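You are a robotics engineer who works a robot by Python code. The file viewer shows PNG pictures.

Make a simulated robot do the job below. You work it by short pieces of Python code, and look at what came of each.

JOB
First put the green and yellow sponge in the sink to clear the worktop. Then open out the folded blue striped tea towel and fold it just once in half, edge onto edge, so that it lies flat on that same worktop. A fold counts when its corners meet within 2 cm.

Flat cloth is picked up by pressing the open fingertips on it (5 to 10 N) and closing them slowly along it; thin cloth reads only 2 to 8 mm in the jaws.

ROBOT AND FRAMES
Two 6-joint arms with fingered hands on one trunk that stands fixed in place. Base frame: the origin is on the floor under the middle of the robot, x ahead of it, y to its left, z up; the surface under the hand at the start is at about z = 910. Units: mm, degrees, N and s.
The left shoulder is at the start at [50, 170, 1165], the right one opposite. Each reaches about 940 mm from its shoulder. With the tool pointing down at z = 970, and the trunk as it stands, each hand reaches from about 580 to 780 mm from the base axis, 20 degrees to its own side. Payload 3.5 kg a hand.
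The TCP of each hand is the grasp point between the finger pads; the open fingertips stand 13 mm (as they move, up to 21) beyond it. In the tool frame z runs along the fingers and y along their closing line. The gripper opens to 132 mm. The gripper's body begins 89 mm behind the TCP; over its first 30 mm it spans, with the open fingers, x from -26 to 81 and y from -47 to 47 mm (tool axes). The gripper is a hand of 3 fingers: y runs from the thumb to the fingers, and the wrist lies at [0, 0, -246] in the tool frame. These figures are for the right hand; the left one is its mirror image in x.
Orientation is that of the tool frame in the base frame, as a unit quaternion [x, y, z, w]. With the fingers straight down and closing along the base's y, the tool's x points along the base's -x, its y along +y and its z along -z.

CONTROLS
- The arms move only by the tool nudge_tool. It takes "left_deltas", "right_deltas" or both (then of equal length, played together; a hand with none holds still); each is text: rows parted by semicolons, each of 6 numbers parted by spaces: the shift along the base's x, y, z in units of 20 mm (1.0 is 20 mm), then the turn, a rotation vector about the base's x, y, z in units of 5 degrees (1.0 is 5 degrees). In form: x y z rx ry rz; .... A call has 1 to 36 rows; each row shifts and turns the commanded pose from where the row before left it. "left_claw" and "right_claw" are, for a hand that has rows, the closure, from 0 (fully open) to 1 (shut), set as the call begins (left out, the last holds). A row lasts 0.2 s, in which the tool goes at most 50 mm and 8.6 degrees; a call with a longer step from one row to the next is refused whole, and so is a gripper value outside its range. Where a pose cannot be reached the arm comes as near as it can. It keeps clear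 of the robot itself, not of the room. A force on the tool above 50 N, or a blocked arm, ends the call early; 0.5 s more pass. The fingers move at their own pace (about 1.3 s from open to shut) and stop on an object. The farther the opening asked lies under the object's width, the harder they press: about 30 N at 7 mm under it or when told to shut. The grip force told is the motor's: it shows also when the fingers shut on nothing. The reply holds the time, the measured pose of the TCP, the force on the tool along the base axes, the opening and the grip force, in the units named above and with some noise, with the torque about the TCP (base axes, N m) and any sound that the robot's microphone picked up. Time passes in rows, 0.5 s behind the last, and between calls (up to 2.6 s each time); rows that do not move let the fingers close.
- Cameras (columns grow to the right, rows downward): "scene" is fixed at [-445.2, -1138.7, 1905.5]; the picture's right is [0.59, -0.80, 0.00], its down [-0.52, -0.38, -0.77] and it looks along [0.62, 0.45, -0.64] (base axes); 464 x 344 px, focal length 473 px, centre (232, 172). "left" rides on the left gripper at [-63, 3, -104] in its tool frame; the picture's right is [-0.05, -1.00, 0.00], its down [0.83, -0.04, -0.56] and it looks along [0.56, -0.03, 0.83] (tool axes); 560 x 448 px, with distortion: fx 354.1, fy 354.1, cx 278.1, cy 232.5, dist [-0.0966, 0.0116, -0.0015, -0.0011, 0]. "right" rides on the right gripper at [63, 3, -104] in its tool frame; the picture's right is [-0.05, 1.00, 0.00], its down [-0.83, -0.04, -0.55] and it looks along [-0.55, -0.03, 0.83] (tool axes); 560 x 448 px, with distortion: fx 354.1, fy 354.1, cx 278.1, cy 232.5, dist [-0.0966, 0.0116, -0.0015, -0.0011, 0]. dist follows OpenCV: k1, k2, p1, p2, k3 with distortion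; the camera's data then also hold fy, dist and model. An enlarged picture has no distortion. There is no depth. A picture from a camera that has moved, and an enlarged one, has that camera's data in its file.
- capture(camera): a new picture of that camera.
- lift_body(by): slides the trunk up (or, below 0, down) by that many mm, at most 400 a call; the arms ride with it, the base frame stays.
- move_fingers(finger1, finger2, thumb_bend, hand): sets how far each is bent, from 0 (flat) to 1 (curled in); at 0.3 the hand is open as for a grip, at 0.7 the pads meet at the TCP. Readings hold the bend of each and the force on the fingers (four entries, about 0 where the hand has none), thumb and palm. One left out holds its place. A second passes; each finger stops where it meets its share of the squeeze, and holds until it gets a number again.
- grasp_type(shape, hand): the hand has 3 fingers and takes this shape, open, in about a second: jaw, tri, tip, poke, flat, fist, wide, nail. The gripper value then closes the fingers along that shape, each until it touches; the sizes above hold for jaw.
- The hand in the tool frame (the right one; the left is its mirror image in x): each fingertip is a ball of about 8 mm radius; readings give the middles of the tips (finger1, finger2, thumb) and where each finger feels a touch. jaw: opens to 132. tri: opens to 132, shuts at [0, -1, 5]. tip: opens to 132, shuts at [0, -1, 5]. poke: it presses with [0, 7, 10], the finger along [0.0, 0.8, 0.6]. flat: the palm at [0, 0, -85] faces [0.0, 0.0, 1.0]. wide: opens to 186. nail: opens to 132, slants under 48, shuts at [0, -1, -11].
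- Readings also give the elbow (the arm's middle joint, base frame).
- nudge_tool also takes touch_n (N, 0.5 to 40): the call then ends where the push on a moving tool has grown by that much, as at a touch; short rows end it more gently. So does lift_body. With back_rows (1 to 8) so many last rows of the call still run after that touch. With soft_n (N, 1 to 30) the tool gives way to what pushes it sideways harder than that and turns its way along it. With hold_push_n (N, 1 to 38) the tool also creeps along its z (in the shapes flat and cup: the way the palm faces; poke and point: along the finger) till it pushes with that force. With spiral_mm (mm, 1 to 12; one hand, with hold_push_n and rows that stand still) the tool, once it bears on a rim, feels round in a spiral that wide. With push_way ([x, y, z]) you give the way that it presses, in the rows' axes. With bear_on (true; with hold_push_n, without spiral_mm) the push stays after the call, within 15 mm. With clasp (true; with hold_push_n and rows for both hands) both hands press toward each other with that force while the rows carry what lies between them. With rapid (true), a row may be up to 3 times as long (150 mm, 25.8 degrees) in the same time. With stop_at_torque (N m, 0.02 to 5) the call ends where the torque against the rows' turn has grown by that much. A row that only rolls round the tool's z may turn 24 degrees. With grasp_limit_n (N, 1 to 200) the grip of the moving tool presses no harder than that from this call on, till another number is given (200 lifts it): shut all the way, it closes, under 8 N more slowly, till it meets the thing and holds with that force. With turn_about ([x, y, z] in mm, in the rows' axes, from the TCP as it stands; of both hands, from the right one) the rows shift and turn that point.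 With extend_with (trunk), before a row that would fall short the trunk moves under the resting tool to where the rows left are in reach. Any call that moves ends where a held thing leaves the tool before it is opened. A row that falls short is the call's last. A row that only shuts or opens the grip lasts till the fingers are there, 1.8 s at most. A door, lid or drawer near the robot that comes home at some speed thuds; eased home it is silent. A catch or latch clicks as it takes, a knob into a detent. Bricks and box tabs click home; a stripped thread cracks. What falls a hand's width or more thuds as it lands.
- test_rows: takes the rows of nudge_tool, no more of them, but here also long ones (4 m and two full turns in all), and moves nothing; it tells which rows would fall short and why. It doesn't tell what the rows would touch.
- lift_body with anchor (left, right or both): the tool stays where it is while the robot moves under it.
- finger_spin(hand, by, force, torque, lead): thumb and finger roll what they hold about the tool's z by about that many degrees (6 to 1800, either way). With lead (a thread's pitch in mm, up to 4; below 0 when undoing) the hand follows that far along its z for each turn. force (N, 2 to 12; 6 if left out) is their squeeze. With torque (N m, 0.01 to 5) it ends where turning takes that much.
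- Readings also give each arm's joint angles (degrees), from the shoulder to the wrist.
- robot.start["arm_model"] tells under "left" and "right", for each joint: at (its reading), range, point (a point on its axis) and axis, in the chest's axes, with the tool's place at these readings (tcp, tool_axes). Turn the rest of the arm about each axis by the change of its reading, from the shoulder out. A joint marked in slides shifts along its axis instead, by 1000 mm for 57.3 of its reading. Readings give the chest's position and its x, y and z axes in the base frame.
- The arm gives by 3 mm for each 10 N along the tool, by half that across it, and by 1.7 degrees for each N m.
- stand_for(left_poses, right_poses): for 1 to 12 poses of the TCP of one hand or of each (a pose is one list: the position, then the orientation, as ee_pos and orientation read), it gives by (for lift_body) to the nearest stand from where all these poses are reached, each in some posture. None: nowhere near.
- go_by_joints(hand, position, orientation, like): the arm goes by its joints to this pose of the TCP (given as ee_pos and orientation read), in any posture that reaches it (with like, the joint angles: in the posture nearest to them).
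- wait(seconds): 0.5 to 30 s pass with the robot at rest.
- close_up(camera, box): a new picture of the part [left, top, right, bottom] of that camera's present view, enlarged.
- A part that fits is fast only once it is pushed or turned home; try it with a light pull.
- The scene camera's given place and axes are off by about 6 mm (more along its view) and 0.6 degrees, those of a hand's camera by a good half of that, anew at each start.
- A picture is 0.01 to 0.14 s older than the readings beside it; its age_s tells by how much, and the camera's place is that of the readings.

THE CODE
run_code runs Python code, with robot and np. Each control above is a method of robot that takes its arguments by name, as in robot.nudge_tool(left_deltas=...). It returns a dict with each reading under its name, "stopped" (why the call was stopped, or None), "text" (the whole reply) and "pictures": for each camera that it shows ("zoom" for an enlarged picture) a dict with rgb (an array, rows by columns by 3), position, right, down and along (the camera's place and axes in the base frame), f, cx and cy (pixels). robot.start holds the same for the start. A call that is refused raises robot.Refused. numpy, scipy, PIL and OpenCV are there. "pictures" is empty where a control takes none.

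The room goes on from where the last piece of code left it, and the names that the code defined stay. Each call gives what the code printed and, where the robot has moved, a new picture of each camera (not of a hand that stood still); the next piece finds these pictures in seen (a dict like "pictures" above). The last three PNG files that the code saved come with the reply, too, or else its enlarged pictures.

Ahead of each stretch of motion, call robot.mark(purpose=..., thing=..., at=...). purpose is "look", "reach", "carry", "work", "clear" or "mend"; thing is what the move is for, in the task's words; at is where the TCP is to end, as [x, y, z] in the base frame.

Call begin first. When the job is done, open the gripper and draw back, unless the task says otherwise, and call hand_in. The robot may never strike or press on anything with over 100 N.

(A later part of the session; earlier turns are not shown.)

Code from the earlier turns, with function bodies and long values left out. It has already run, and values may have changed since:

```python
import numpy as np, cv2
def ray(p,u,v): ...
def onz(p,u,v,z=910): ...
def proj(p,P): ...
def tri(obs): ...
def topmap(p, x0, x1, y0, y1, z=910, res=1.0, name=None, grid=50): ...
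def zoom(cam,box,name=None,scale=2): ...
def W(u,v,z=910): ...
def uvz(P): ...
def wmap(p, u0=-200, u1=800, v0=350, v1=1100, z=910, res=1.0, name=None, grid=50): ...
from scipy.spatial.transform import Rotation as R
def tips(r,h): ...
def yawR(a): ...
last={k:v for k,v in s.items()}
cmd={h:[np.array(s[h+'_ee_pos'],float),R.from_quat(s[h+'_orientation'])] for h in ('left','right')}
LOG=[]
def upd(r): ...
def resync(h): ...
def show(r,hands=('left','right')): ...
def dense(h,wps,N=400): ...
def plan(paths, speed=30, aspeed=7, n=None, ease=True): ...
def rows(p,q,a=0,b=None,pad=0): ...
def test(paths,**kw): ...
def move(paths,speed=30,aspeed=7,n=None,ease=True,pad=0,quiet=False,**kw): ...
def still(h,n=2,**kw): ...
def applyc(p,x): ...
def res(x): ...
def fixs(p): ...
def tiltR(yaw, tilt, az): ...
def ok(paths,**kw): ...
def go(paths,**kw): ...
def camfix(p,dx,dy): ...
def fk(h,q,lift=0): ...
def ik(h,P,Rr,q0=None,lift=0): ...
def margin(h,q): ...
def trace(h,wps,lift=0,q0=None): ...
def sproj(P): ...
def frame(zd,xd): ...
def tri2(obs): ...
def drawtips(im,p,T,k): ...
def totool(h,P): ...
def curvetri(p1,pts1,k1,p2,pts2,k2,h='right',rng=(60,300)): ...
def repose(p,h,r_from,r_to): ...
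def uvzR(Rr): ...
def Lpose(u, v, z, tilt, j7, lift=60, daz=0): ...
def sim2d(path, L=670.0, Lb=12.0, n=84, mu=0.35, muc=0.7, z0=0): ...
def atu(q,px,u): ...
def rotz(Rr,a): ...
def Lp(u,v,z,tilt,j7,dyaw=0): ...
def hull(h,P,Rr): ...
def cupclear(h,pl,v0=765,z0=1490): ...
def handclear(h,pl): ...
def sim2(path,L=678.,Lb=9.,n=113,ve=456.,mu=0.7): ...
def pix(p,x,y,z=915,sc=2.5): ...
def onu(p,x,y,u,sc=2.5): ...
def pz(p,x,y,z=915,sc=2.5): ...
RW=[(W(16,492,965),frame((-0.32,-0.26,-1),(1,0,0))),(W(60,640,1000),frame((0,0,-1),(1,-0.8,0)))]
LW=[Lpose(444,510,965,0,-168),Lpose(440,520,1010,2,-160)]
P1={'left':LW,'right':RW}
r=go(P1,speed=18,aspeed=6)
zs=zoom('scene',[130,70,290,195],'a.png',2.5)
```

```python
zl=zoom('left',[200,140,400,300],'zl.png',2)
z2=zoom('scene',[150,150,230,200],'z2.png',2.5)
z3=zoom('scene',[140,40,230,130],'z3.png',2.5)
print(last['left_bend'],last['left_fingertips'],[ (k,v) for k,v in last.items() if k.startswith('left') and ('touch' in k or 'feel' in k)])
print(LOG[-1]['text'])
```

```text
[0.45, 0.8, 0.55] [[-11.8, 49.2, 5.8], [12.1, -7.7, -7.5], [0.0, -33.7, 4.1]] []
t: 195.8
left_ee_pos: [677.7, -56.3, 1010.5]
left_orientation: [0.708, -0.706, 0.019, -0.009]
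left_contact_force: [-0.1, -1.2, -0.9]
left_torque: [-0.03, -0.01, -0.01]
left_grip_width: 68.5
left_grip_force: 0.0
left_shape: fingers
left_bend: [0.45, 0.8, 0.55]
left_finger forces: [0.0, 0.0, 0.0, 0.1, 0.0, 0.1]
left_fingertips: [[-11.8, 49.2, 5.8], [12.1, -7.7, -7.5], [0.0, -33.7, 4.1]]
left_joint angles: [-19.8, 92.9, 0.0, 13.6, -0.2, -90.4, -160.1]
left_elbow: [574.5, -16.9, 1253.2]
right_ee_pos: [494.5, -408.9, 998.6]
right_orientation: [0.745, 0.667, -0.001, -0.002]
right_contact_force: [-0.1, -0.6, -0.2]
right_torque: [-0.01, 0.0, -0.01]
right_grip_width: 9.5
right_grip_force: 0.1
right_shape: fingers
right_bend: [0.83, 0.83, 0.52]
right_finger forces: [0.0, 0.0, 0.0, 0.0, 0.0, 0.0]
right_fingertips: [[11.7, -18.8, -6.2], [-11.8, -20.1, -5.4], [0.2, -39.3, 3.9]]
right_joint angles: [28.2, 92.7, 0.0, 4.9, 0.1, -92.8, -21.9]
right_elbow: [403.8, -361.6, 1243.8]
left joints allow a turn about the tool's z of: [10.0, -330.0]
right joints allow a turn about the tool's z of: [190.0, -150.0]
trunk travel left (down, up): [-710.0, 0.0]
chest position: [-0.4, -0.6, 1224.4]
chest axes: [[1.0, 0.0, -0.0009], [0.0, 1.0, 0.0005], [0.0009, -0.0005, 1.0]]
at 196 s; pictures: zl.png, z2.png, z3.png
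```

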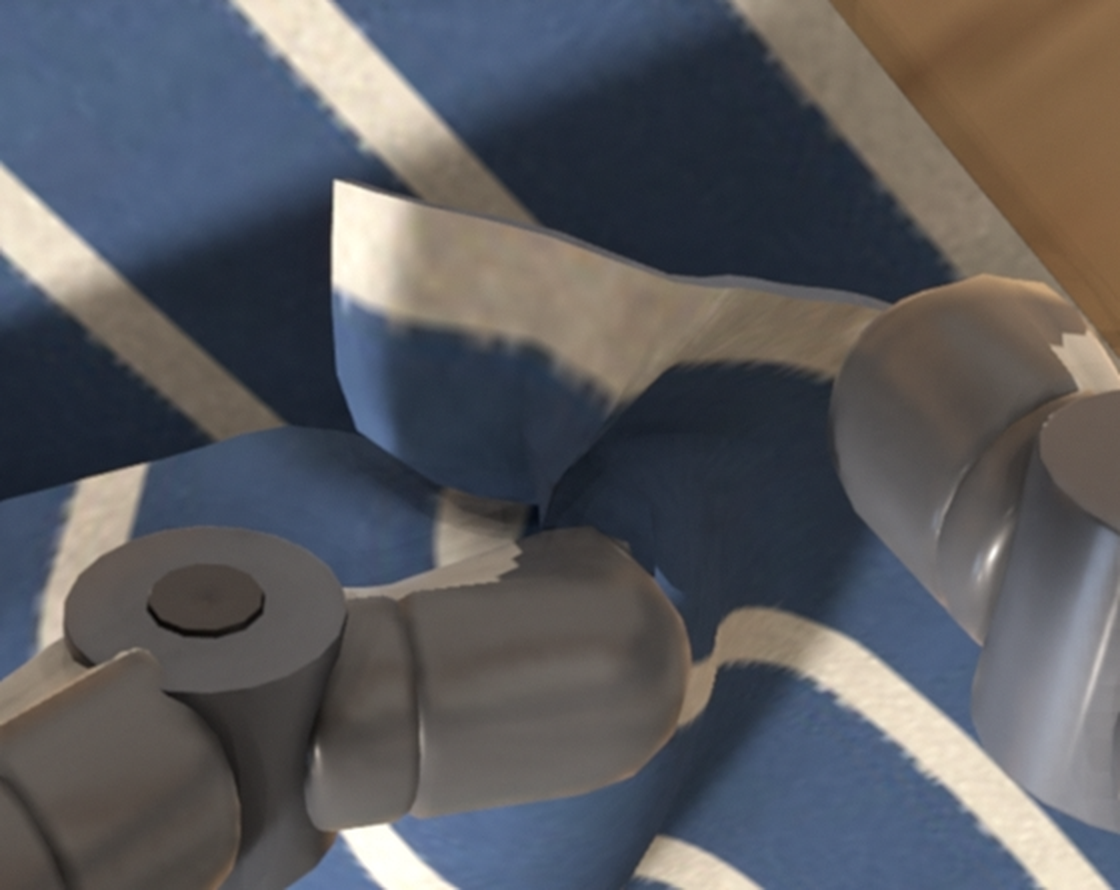

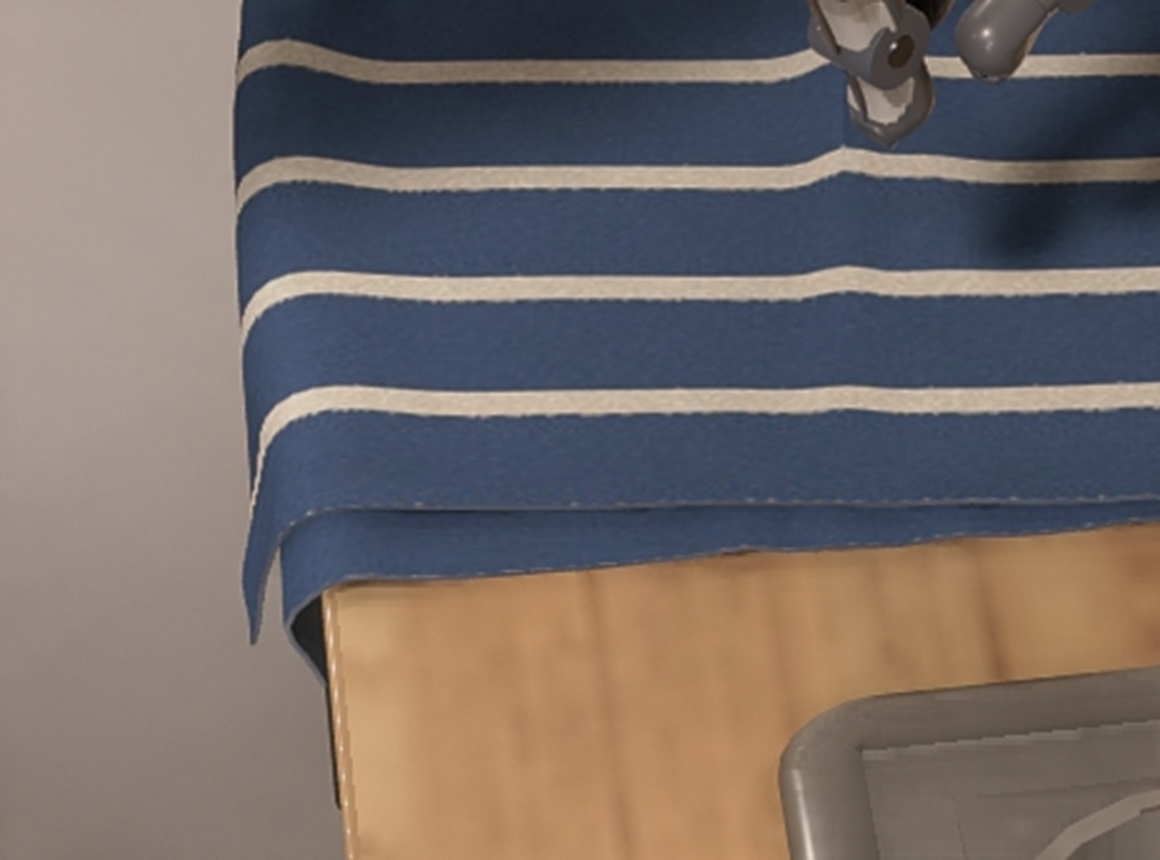

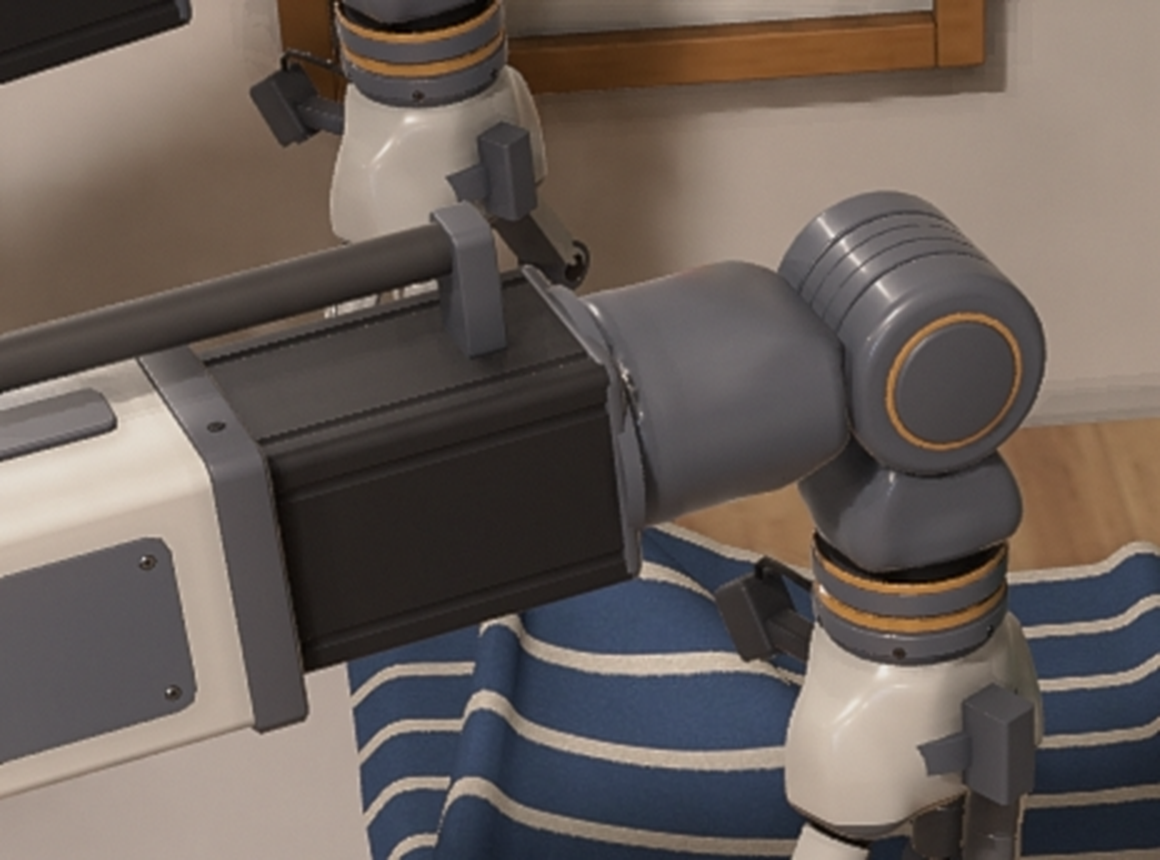

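```python
L=seen['left']
print('bottom corner',[uvz(onz(L,241,16,z)).round(1) for z in (900,905)],'edge',uvz(onz(L,264,43,914)).round(1))
print('left edge',uvz(onz(L,370,190,915)).round(1),'fold',uvz(onz(L,400,366,925)).round(1))
Rl=R.from_quat(last['left_orientation']); Pl=np.array(last['left_ee_pos'])
for name,(x,y) in dict(snag=(540,515),corner=(335,180),hem2=(440,490),edgek=(670,275)).items():
    o,d=ray(zl,x/2,y/2)
    print(name,[(Rl.inv().apply(o+d/np.linalg.norm(d)*t-Pl).round(0).tolist(),uvz(o+d/np.linalg.norm(d)*t).round(0).tolist()) for t in (125,135,145)])
f2=fixs(z2)
print('right top at edge',pz(f2,345,508,918).round(1),'bottom',pz(f2,335,583).round(1))
print('top corner',onu(f2,252,643,13).round(1),onu(f2,283,535,12).round(1),'bottom',onu(f2,327,685,-9).round(1),onu(f2,286,622,-9).round(1))
```

```text
bottom corner [array([465.8, 467. , 900. ]), array([466.1, 467. , 905. ])] edge [466.6 483.7 914. ]
left edge [459.  590.5 915. ] fold [381.  757.7 925. ]
snag [([6.0, -7.0, 1.0], [440.0, 528.0, 1010.0]), ([12.0, -8.0, 9.0], [437.0, 533.0, 1002.0]), ([17.0, -9.0, 18.0], [434.0, 538.0, 993.0])]
corner [([-12.0, 7.0, 11.0], [443.0, 506.0, 999.0]), ([-8.0, 7.0, 21.0], [440.0, 509.0, 990.0]), ([-4.0, 8.0, 30.0], [437.0, 512.0, 980.0])]
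hem2 [([5.0, -1.0, 2.0], [436.0, 523.0, 1008.0]), ([11.0, -1.0, 11.0], [433.0, 528.0, 1000.0]), ([16.0, -1.0, 19.0], [429.0, 532.0, 992.0])]
edgek [([-8.0, -15.0, 8.0], [455.0, 524.0, 1003.0]), ([-4.0, -16.0, 17.0], [454.0, 528.0, 994.0]), ([1.0, -17.0, 26.0], [452.0, 533.0, 985.0])]
right top at edge [ 13. 484. 918.] bottom [ -7.5 480.4 915. ]
top corner [ 13.  460.8 881.8] [ 12.  470.2 913. ] bottom [ -9.  476.3 887.3] [ -9.  469.1 906.7]
at 196 s; pictures: none, as the robot has not moved
```

```python
LW=[Lpose(443,486,978,0,-164),Lpose(447,473,955,0,-167),Lpose(449,468,938,0,-168)]
P1={'left':LW}
robot.mark(purpose='mend',thing='blue striped tea towel',at=W(449,468,938).round().tolist())
r=go(P1,speed=10,aspeed=3,pad=2)
print([l for l in r['text'].split('\n') if 'mean' in l])
print('left tips',[uvz(t).round(1) for t in tips(last,'left')])
zs=zoom('scene',[130,70,290,195],'a.png',2.5)
im=wmap(fixs(zs),-80,560,420,900,z=917,res=0.6,name='m.png')
zl0=zoom('left',[0,0,560,448],'zl0.png',2)
```

```text
t 198.7 stopped None
  left uvz [448.9 467.3 940.1] F [0.2, -0.3, 1.1] w 68.5 gf 0.2 J [-17.0, 86.5, 0.0, 11.7, -0.2, -86.4, -168.2] ff [0.1, 0.1, 0.0, 0.0, 0.0, 0.0]
['left_mean force: [0.34, -0.44, -0.12]', 'right_mean force: [0.07, -0.1, 0.08]']
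left tips [array([426.7, 421.9, 934.3]), array([444.5, 481. , 947.6]), array([470.4, 493.3, 936. ])]
at 199 s; pictures: scene, left, a.png, m.png, zl0.png
```

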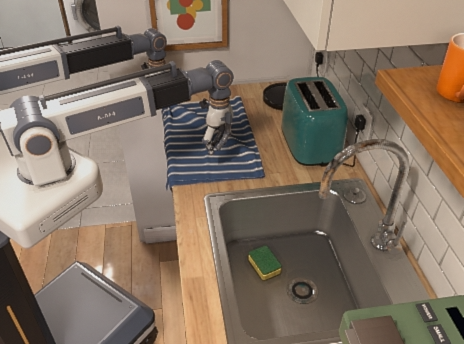

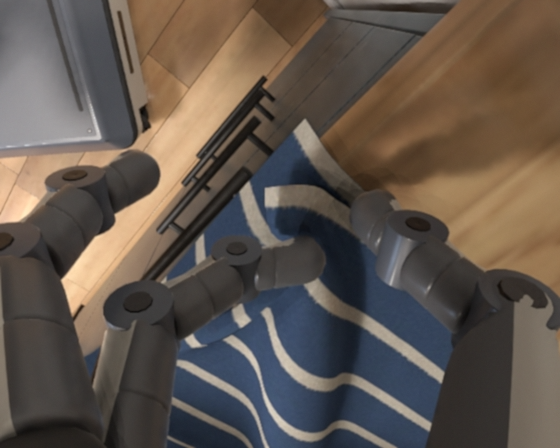

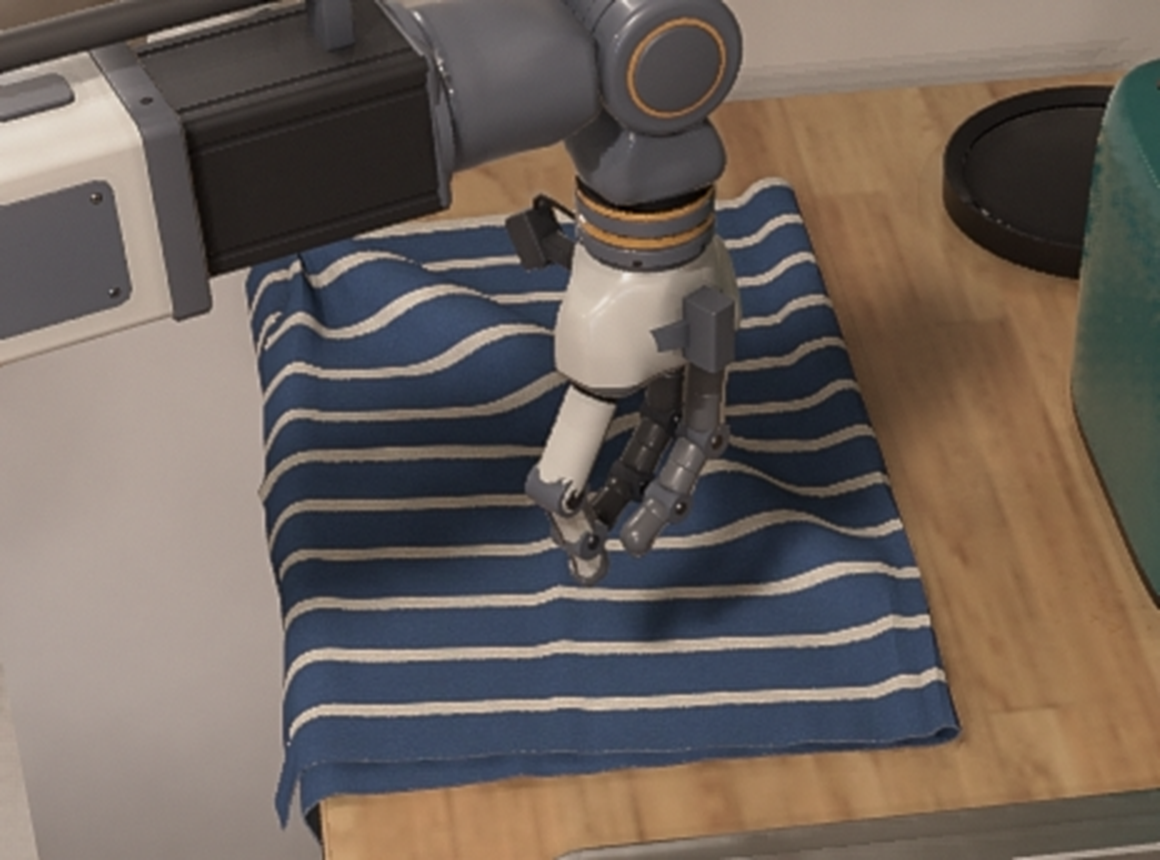

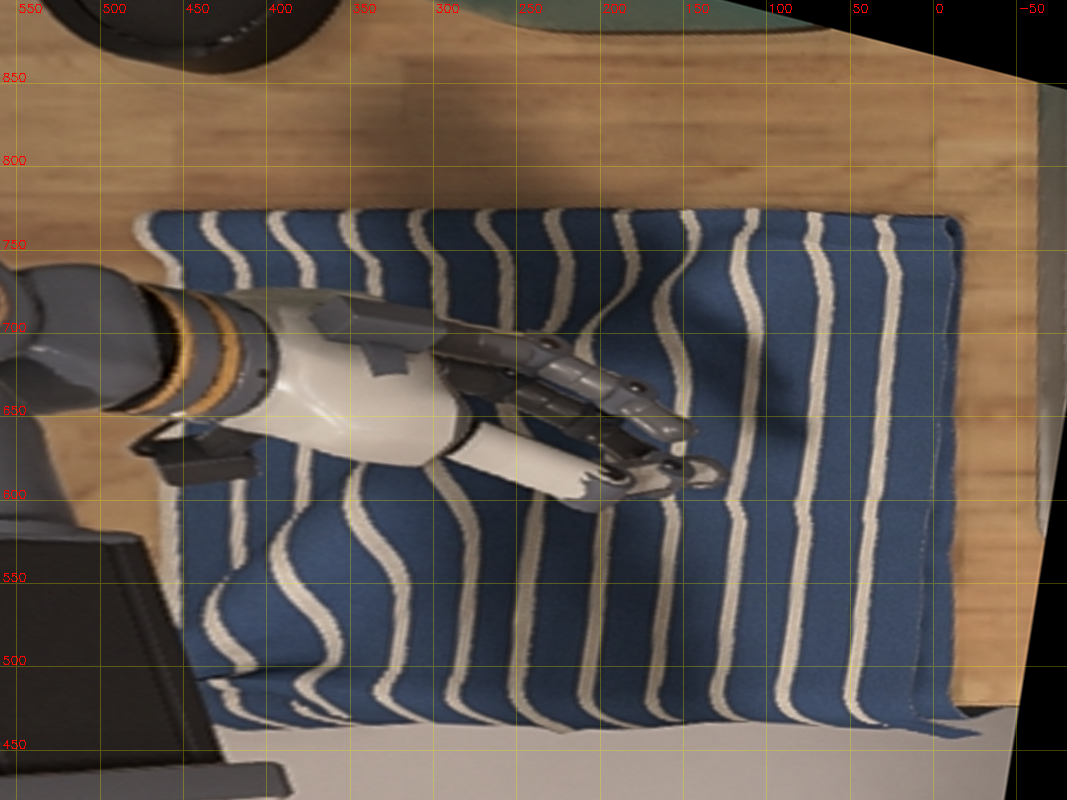

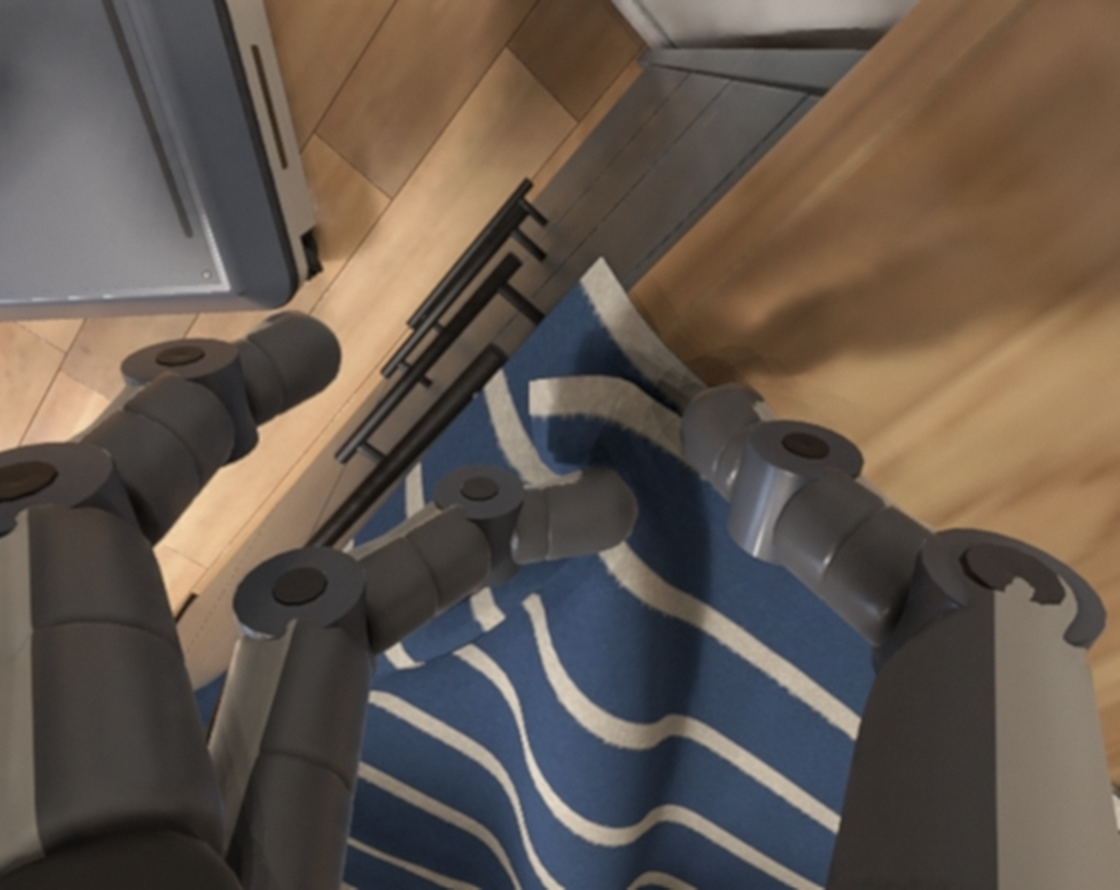

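```python
Rp=frame((0.07,0.08,-1),(0,-1,0))
RW=[(W(220,680,1000),frame((0,0,-1),(0.4,-1,0))),(W(355,700,975),Rp),(W(365,700,945),Rp)]
trace('right',RW+[(W(365,700,930),Rp),(W(365,755,930),frame((0.17,0.22,-1),(0,-1,0)))],60)
print(ok({'right':RW},speed=28,aspeed=6))
print([uvz(W(365,700,945)+Rp.apply(t)).round(1) for t in ([12,74,5],[-12,74,5],[0,-75,4])])
```

```text
right [ 220.  680. 1000.] tz [ 0.  0. -1.] q [ 15.  92.  11.   0. -92. -38.] margin 23.0
right [355. 700. 975.] tz [ 0.07  0.08 -0.99] q [  6.  90.  15.   0. -84. -51.] margin 7.3
right [365. 700. 945.] tz [ 0.07  0.08 -0.99] q [  6.  87.  15.   0. -81. -50.] margin 5.3
right [365. 700. 930.] tz [ 0.07  0.08 -0.99] q [  6.  86.  15.   0. -80. -50.] margin 5.0
right [365. 755. 930.] tz [ 0.16  0.21 -0.96] q [  8.  85.  15.   0. -70. -52.] margin 3.9
True
[array([439.2, 688.4, 944.2]), array([439.1, 712.4, 946.1]), array([290.5, 700.3, 935.8])]
at 199 s; pictures: scene
```

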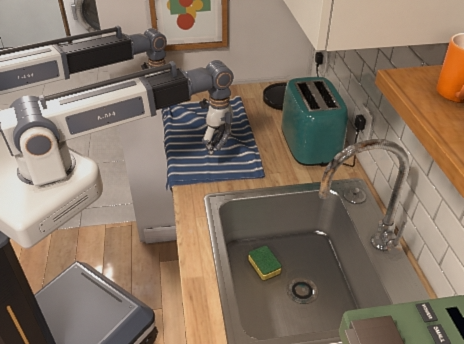

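```python
Rp=frame((0,0.33,-1),(0,-1,0))
RW=[(W(220,675,1000),frame((0,0.15,-1),(0.4,-1,0))),(W(350,690,975),Rp),(W(360,690,940),Rp)]
trace('right',RW+[(W(360,690,930),Rp),(W(360,752,930),Rp)],60)
print([uvz(W(360,690,940)+Rp.apply(t)).round(1) for t in ([12,74,5],[-12,74,5],[0,-75,4])])
robot.mark(purpose='mend',thing='blue striped tea towel',at=W(360,690,932).round().tolist())
r=go({'right':RW},speed=28,aspeed=6,right_claw=0.0)
r=still('right',5,hold_push_n=9,push_way=[0,0,-1],bear_on=True)
print([l for l in r['text'].split('\n') if 'mean' in l or 'push' in l])
print('right tips',[uvz(t).round(1) for t in tips(last,'right')])
zs=zoom('scene',[130,50,290,195],'a.png',2.5)
```

```text
right [ 220.  675. 1000.] tz [-0.    0.15 -0.99] q [ 13.  92.   9.  -5. -85. -36.] margin 30.3
right [350. 690. 975.] tz [ 0.    0.31 -0.95] q [  1.  89.  12. -13. -75. -45.] margin 19.6
right [360. 690. 940.] tz [ 0.    0.31 -0.95] q [  1.  85.  13. -13. -73. -43.] margin 17.0
right [360. 690. 930.] tz [ 0.    0.31 -0.95] q [  1.  85.  13. -13. -72. -43.] margin 16.8
right [360. 752. 930.] tz [ 0.    0.31 -0.95] q [  4.  85.  15. -12. -71. -47.] margin 3.7
[array([434. , 680.2, 931.5]), array([434., 703., 939.]), array([285. , 691.3, 936.2])]
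t 202.1 stopped None
  right uvz [362.7 687.7 940.2] F [-0.1, 0.2, -0.1] w 131.6 gf 0.1 J [0.5, 85.6, 0.0, 12.6, -13.4, -73.0, -42.9] ff [0.0, 0.0, 0.1, 0.0, 0.1, 0.1]
t 203.4 stopped None
  right uvz [362.2 688.3 925.8] F [-0.1, -1.8, 4.8] w 131.6 gf 0.2 J [0.6, 84.3, 0.0, 12.6, -13.2, -71.3, -42.6] ff [0.0, 0.0, 0.0, 0.0, 0.1, 0.1]
['left_mean force: [-0.09, -0.22, 0.05]', 'right_mean force: [0.09, 0.13, 1.14]']
right tips [array([437.5, 678.9, 917.8]), array([436. , 701.6, 925.4]), array([287. , 690. , 922.1])]
at 204 s; pictures: scene, right, a.png
```

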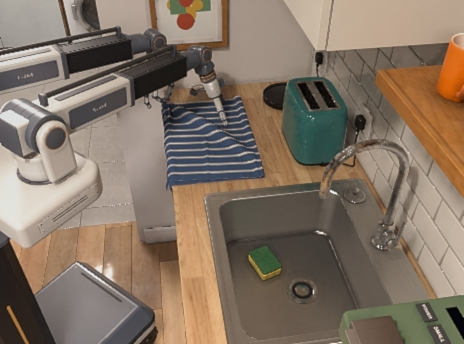

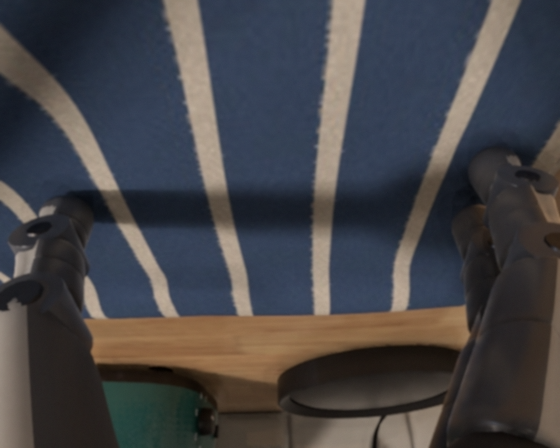

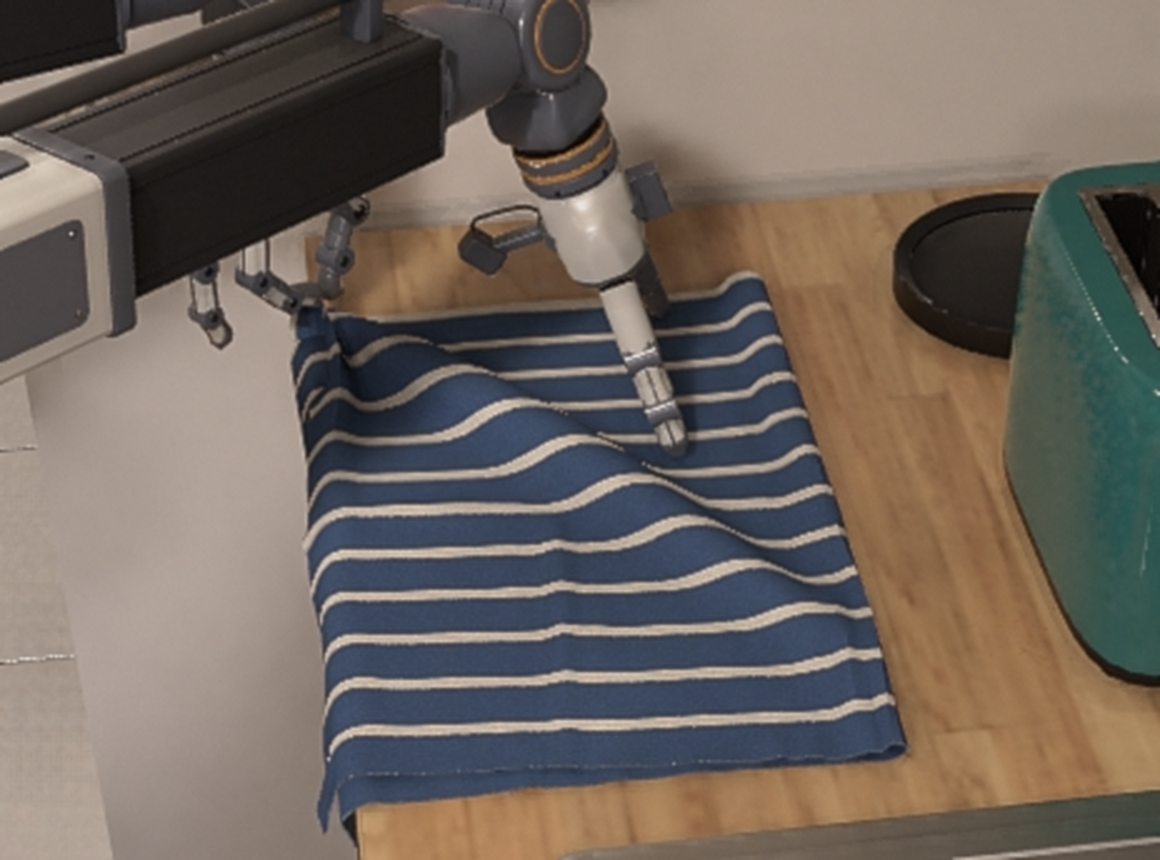

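```python
z2=zoom('scene',[150,80,200,120],'z2.png',2.5)
print(LOG[-1]['text'])
```

```text
t: 203.4
left_ee_pos: [647.6, -12.8, 940.4]
left_orientation: [-0.673, 0.74, 0.001, 0.001]
left_contact_force: [0.3, 0.7, 0.7]
left_mean force: [-0.09, -0.22, 0.05]
left_torque: [0.01, 0.0, -0.02]
left_grip_width: 68.5
left_grip_force: 0.0
left_shape: fingers
left_bend: [0.45, 0.8, 0.55]
left_finger forces: [0.0, 0.0, 0.0, 0.0, 0.1, 0.0]
left_fingertips: [[-11.8, 49.2, 5.8], [12.1, -7.7, -7.5], [0.0, -33.7, 4.1]]
left_joint angles: [-17.1, 86.5, 0.0, 11.7, -0.3, -86.4, -168.2]
left_elbow: [551.0, 15.0, 1192.5]
right_ee_pos: [742.8, -230.6, 925.8]
right_orientation: [0.379, 0.912, -0.059, 0.147]
right_contact_force: [-0.1, -1.8, 4.8]
right_mean force: [0.09, 0.13, 1.14]
right_still pressing with: 9
right_torque: [0.27, -0.25, -0.03]
right_grip_width: 131.6
right_grip_force: 0.2
right_shape: jaw
right_bend: [0.29, 0.3, 0.29]
right_finger forces: [0.0, 0.0, 0.0, 0.0, 0.1, 0.1]
right_fingertips: [[11.6, 75.3, 4.9], [-12.3, 73.8, 4.8], [-0.7, -75.2, 3.8]]
right_joint angles: [0.6, 84.3, 0.0, 12.6, -13.2, -71.3, -42.6]
right_elbow: [587.4, -177.3, 1170.5]
right joints allow a turn about the tool's z of: [210.0, -130.0]
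trunk travel left (down, up): [-710.0, 0.0]
chest position: [-0.8, -0.3, 1224.6]
chest axes: [[1.0, -0.0001, -0.0006], [0.0001, 1.0, 0.0003], [0.0006, -0.0003, 1.0]]
at 204 s; pictures: z2.png
```

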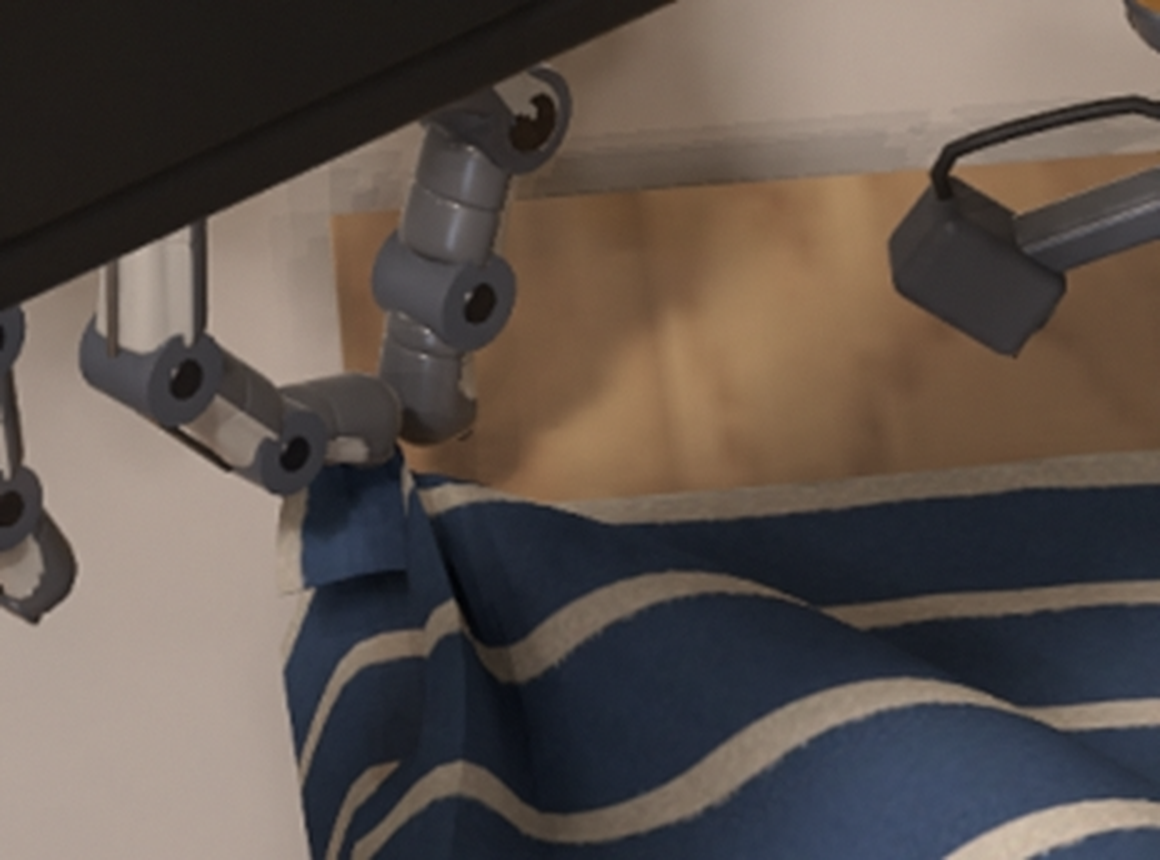

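```python
P=uvz(cmd['left'][0])
robot.mark(purpose='mend',thing='blue striped tea towel',at=W(P[0]-8,P[1]-18,P[2]).round().tolist())
r=go({'left':[(W(P[0]-8,P[1]-18,P[2]),None)]},n=6,ease=False,touch_n=4)
show(r,['right'])
print([l for l in r['text'].split('\n') if 'mean' in l or 'press' in l])
z2=zoom('scene',[150,80,200,120],'z2.png',2.5)
zs=zoom('scene',[130,50,290,195],'a.png',2.5)
```

```text
t 206.1 stopped None
  left uvz [440.3 448.4 937.8] F [0.3, 0.7, 0.0] w 68.5 gf 0.0 J [-17.0, 86.3, 0.0, 10.6, -0.3, -86.2, -168.3] ff [0.1, 0.1, 0.0, 0.0, 0.0, 0.0]
t 206.1 stopped None
  right uvz [360.3 689.3 925.7] F [-1.3, -0.8, 9.5] w 131.0 gf 0.0 J [0.7, 84.2, 0.0, 12.6, -12.9, -70.9, -42.6] ff [0.0, 0.0, 0.1, 0.1, 0.1, 0.0]
['right_still pressing with: 9']
at 206 s; pictures: scene, left, z2.png, a.png
```

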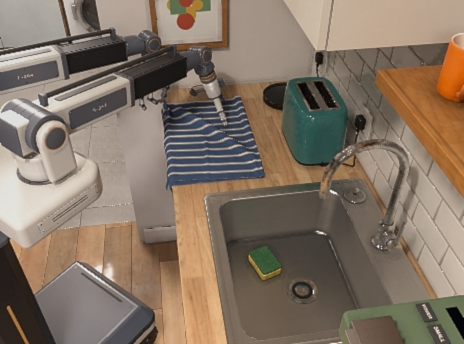

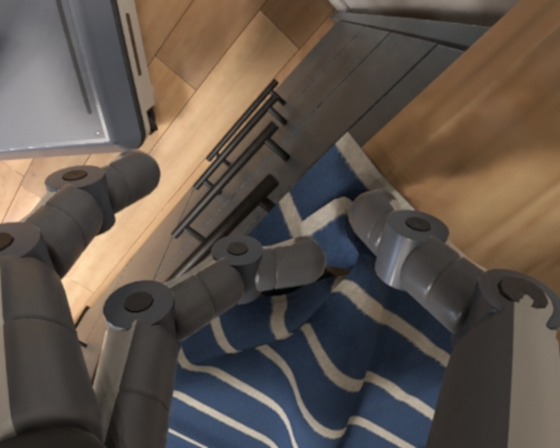

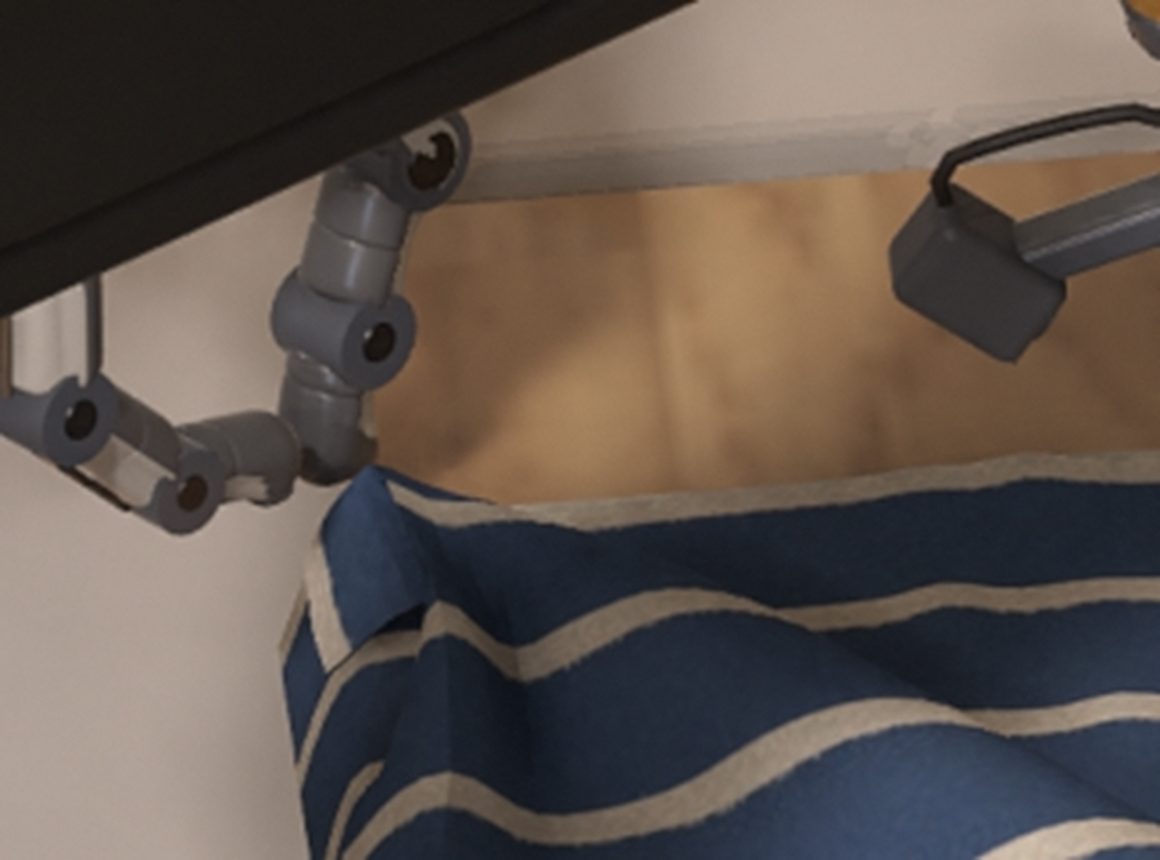

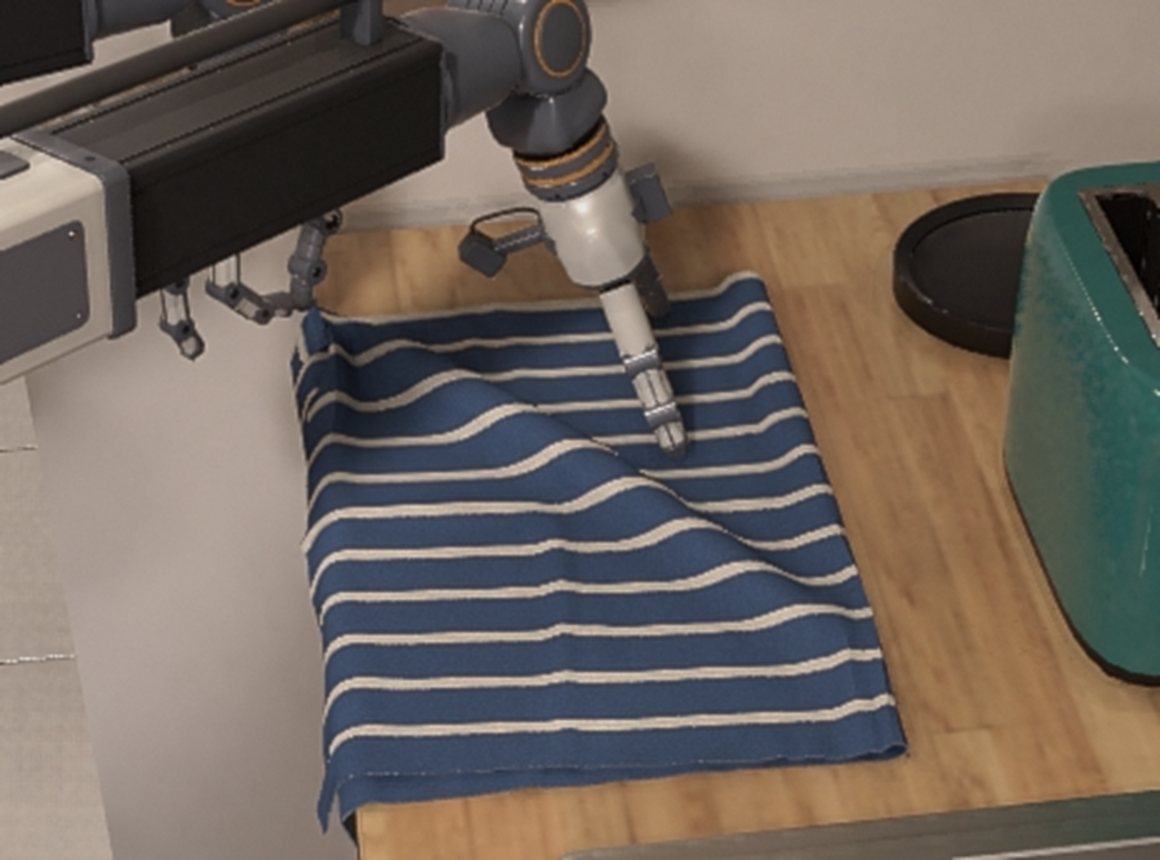

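```python
zl=zoom('left',[170,120,450,380],'zl.png',2)
z2=zoom('scene',[160,98,190,128],'z2.png',2.5)
print('left tips',[uvz(t).round(1) for t in tips(last,'left')])
```

```text
left tips [array([418.1, 402.9, 932. ]), array([435.9, 461.9, 947. ]), array([461.8, 474.3, 933.7])]
at 206 s; pictures: zl.png, z2.png
```

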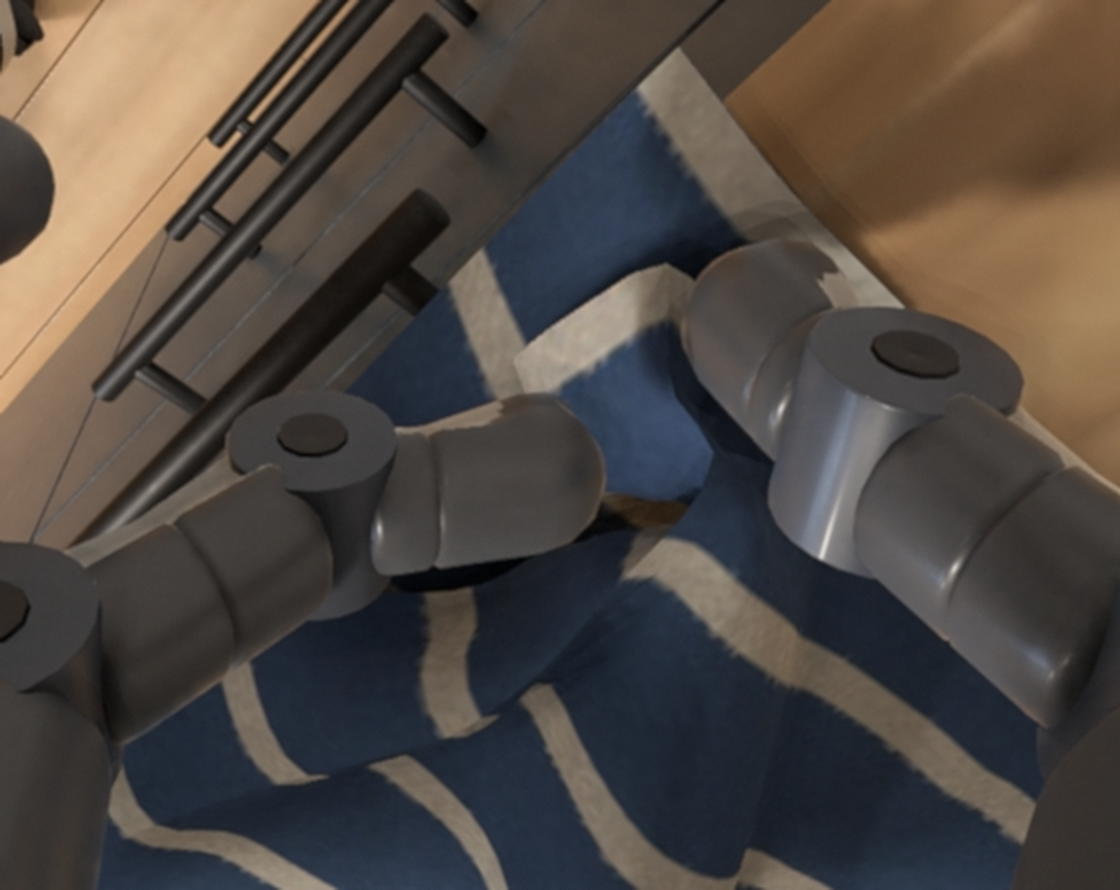

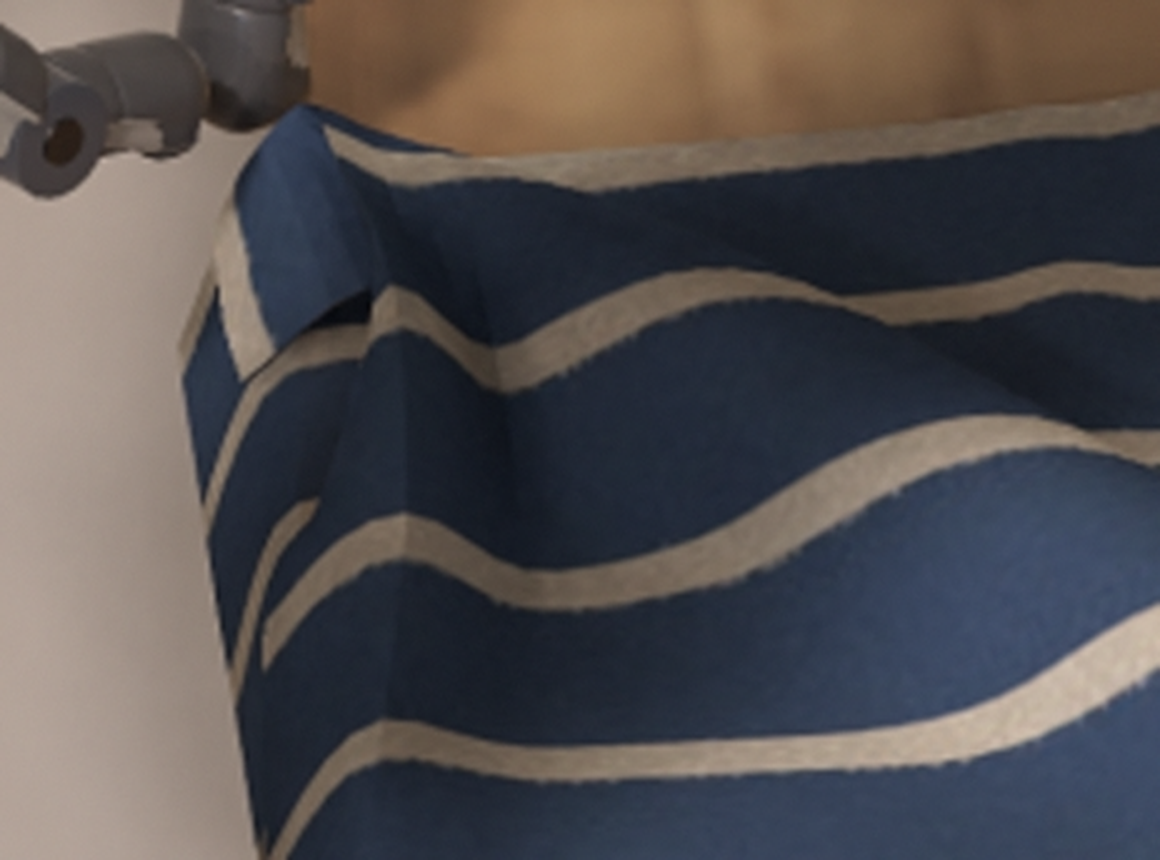

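```python
resync('right')
P=uvz(cmd['right'][0]); print(P)
robot.mark(purpose='work',thing='blue striped tea towel',at=W(P[0],P[1]+55,P[2]).round().tolist())
r=go({'right':[(W(P[0],P[1]+55,P[2]),None)]},n=12,ease=True,hold_push_n=8,push_way=[0,0,-1],bear_on=True)
resync('right')
print([l for l in r['text'].split('\n') if 'mean' in l or 'press' in l])
zs=zoom('scene',[130,50,290,195],'a.png',2.5)
im=wmap(fixs(zs),-80,560,420,900,z=915,res=0.6,name='m.png')
zl=zoom('left',[0,0,560,448],'zl.png',2)
```

```text
[360.34161569 689.2876903  925.7       ]
t 208.9 stopped None
  right uvz [362.2 742.  925.1] F [-1.4, 0.8, 7.8] w 130.8 gf 0.1 J [4.0, 84.6, 0.0, 14.8, -11.7, -70.5, -46.4] ff [0.0, 0.1, 0.0, 0.0, 0.0, 0.0]
['right_still pressing with: 8']
at 209 s; pictures: scene, right, a.png, m.png, zl.png
```

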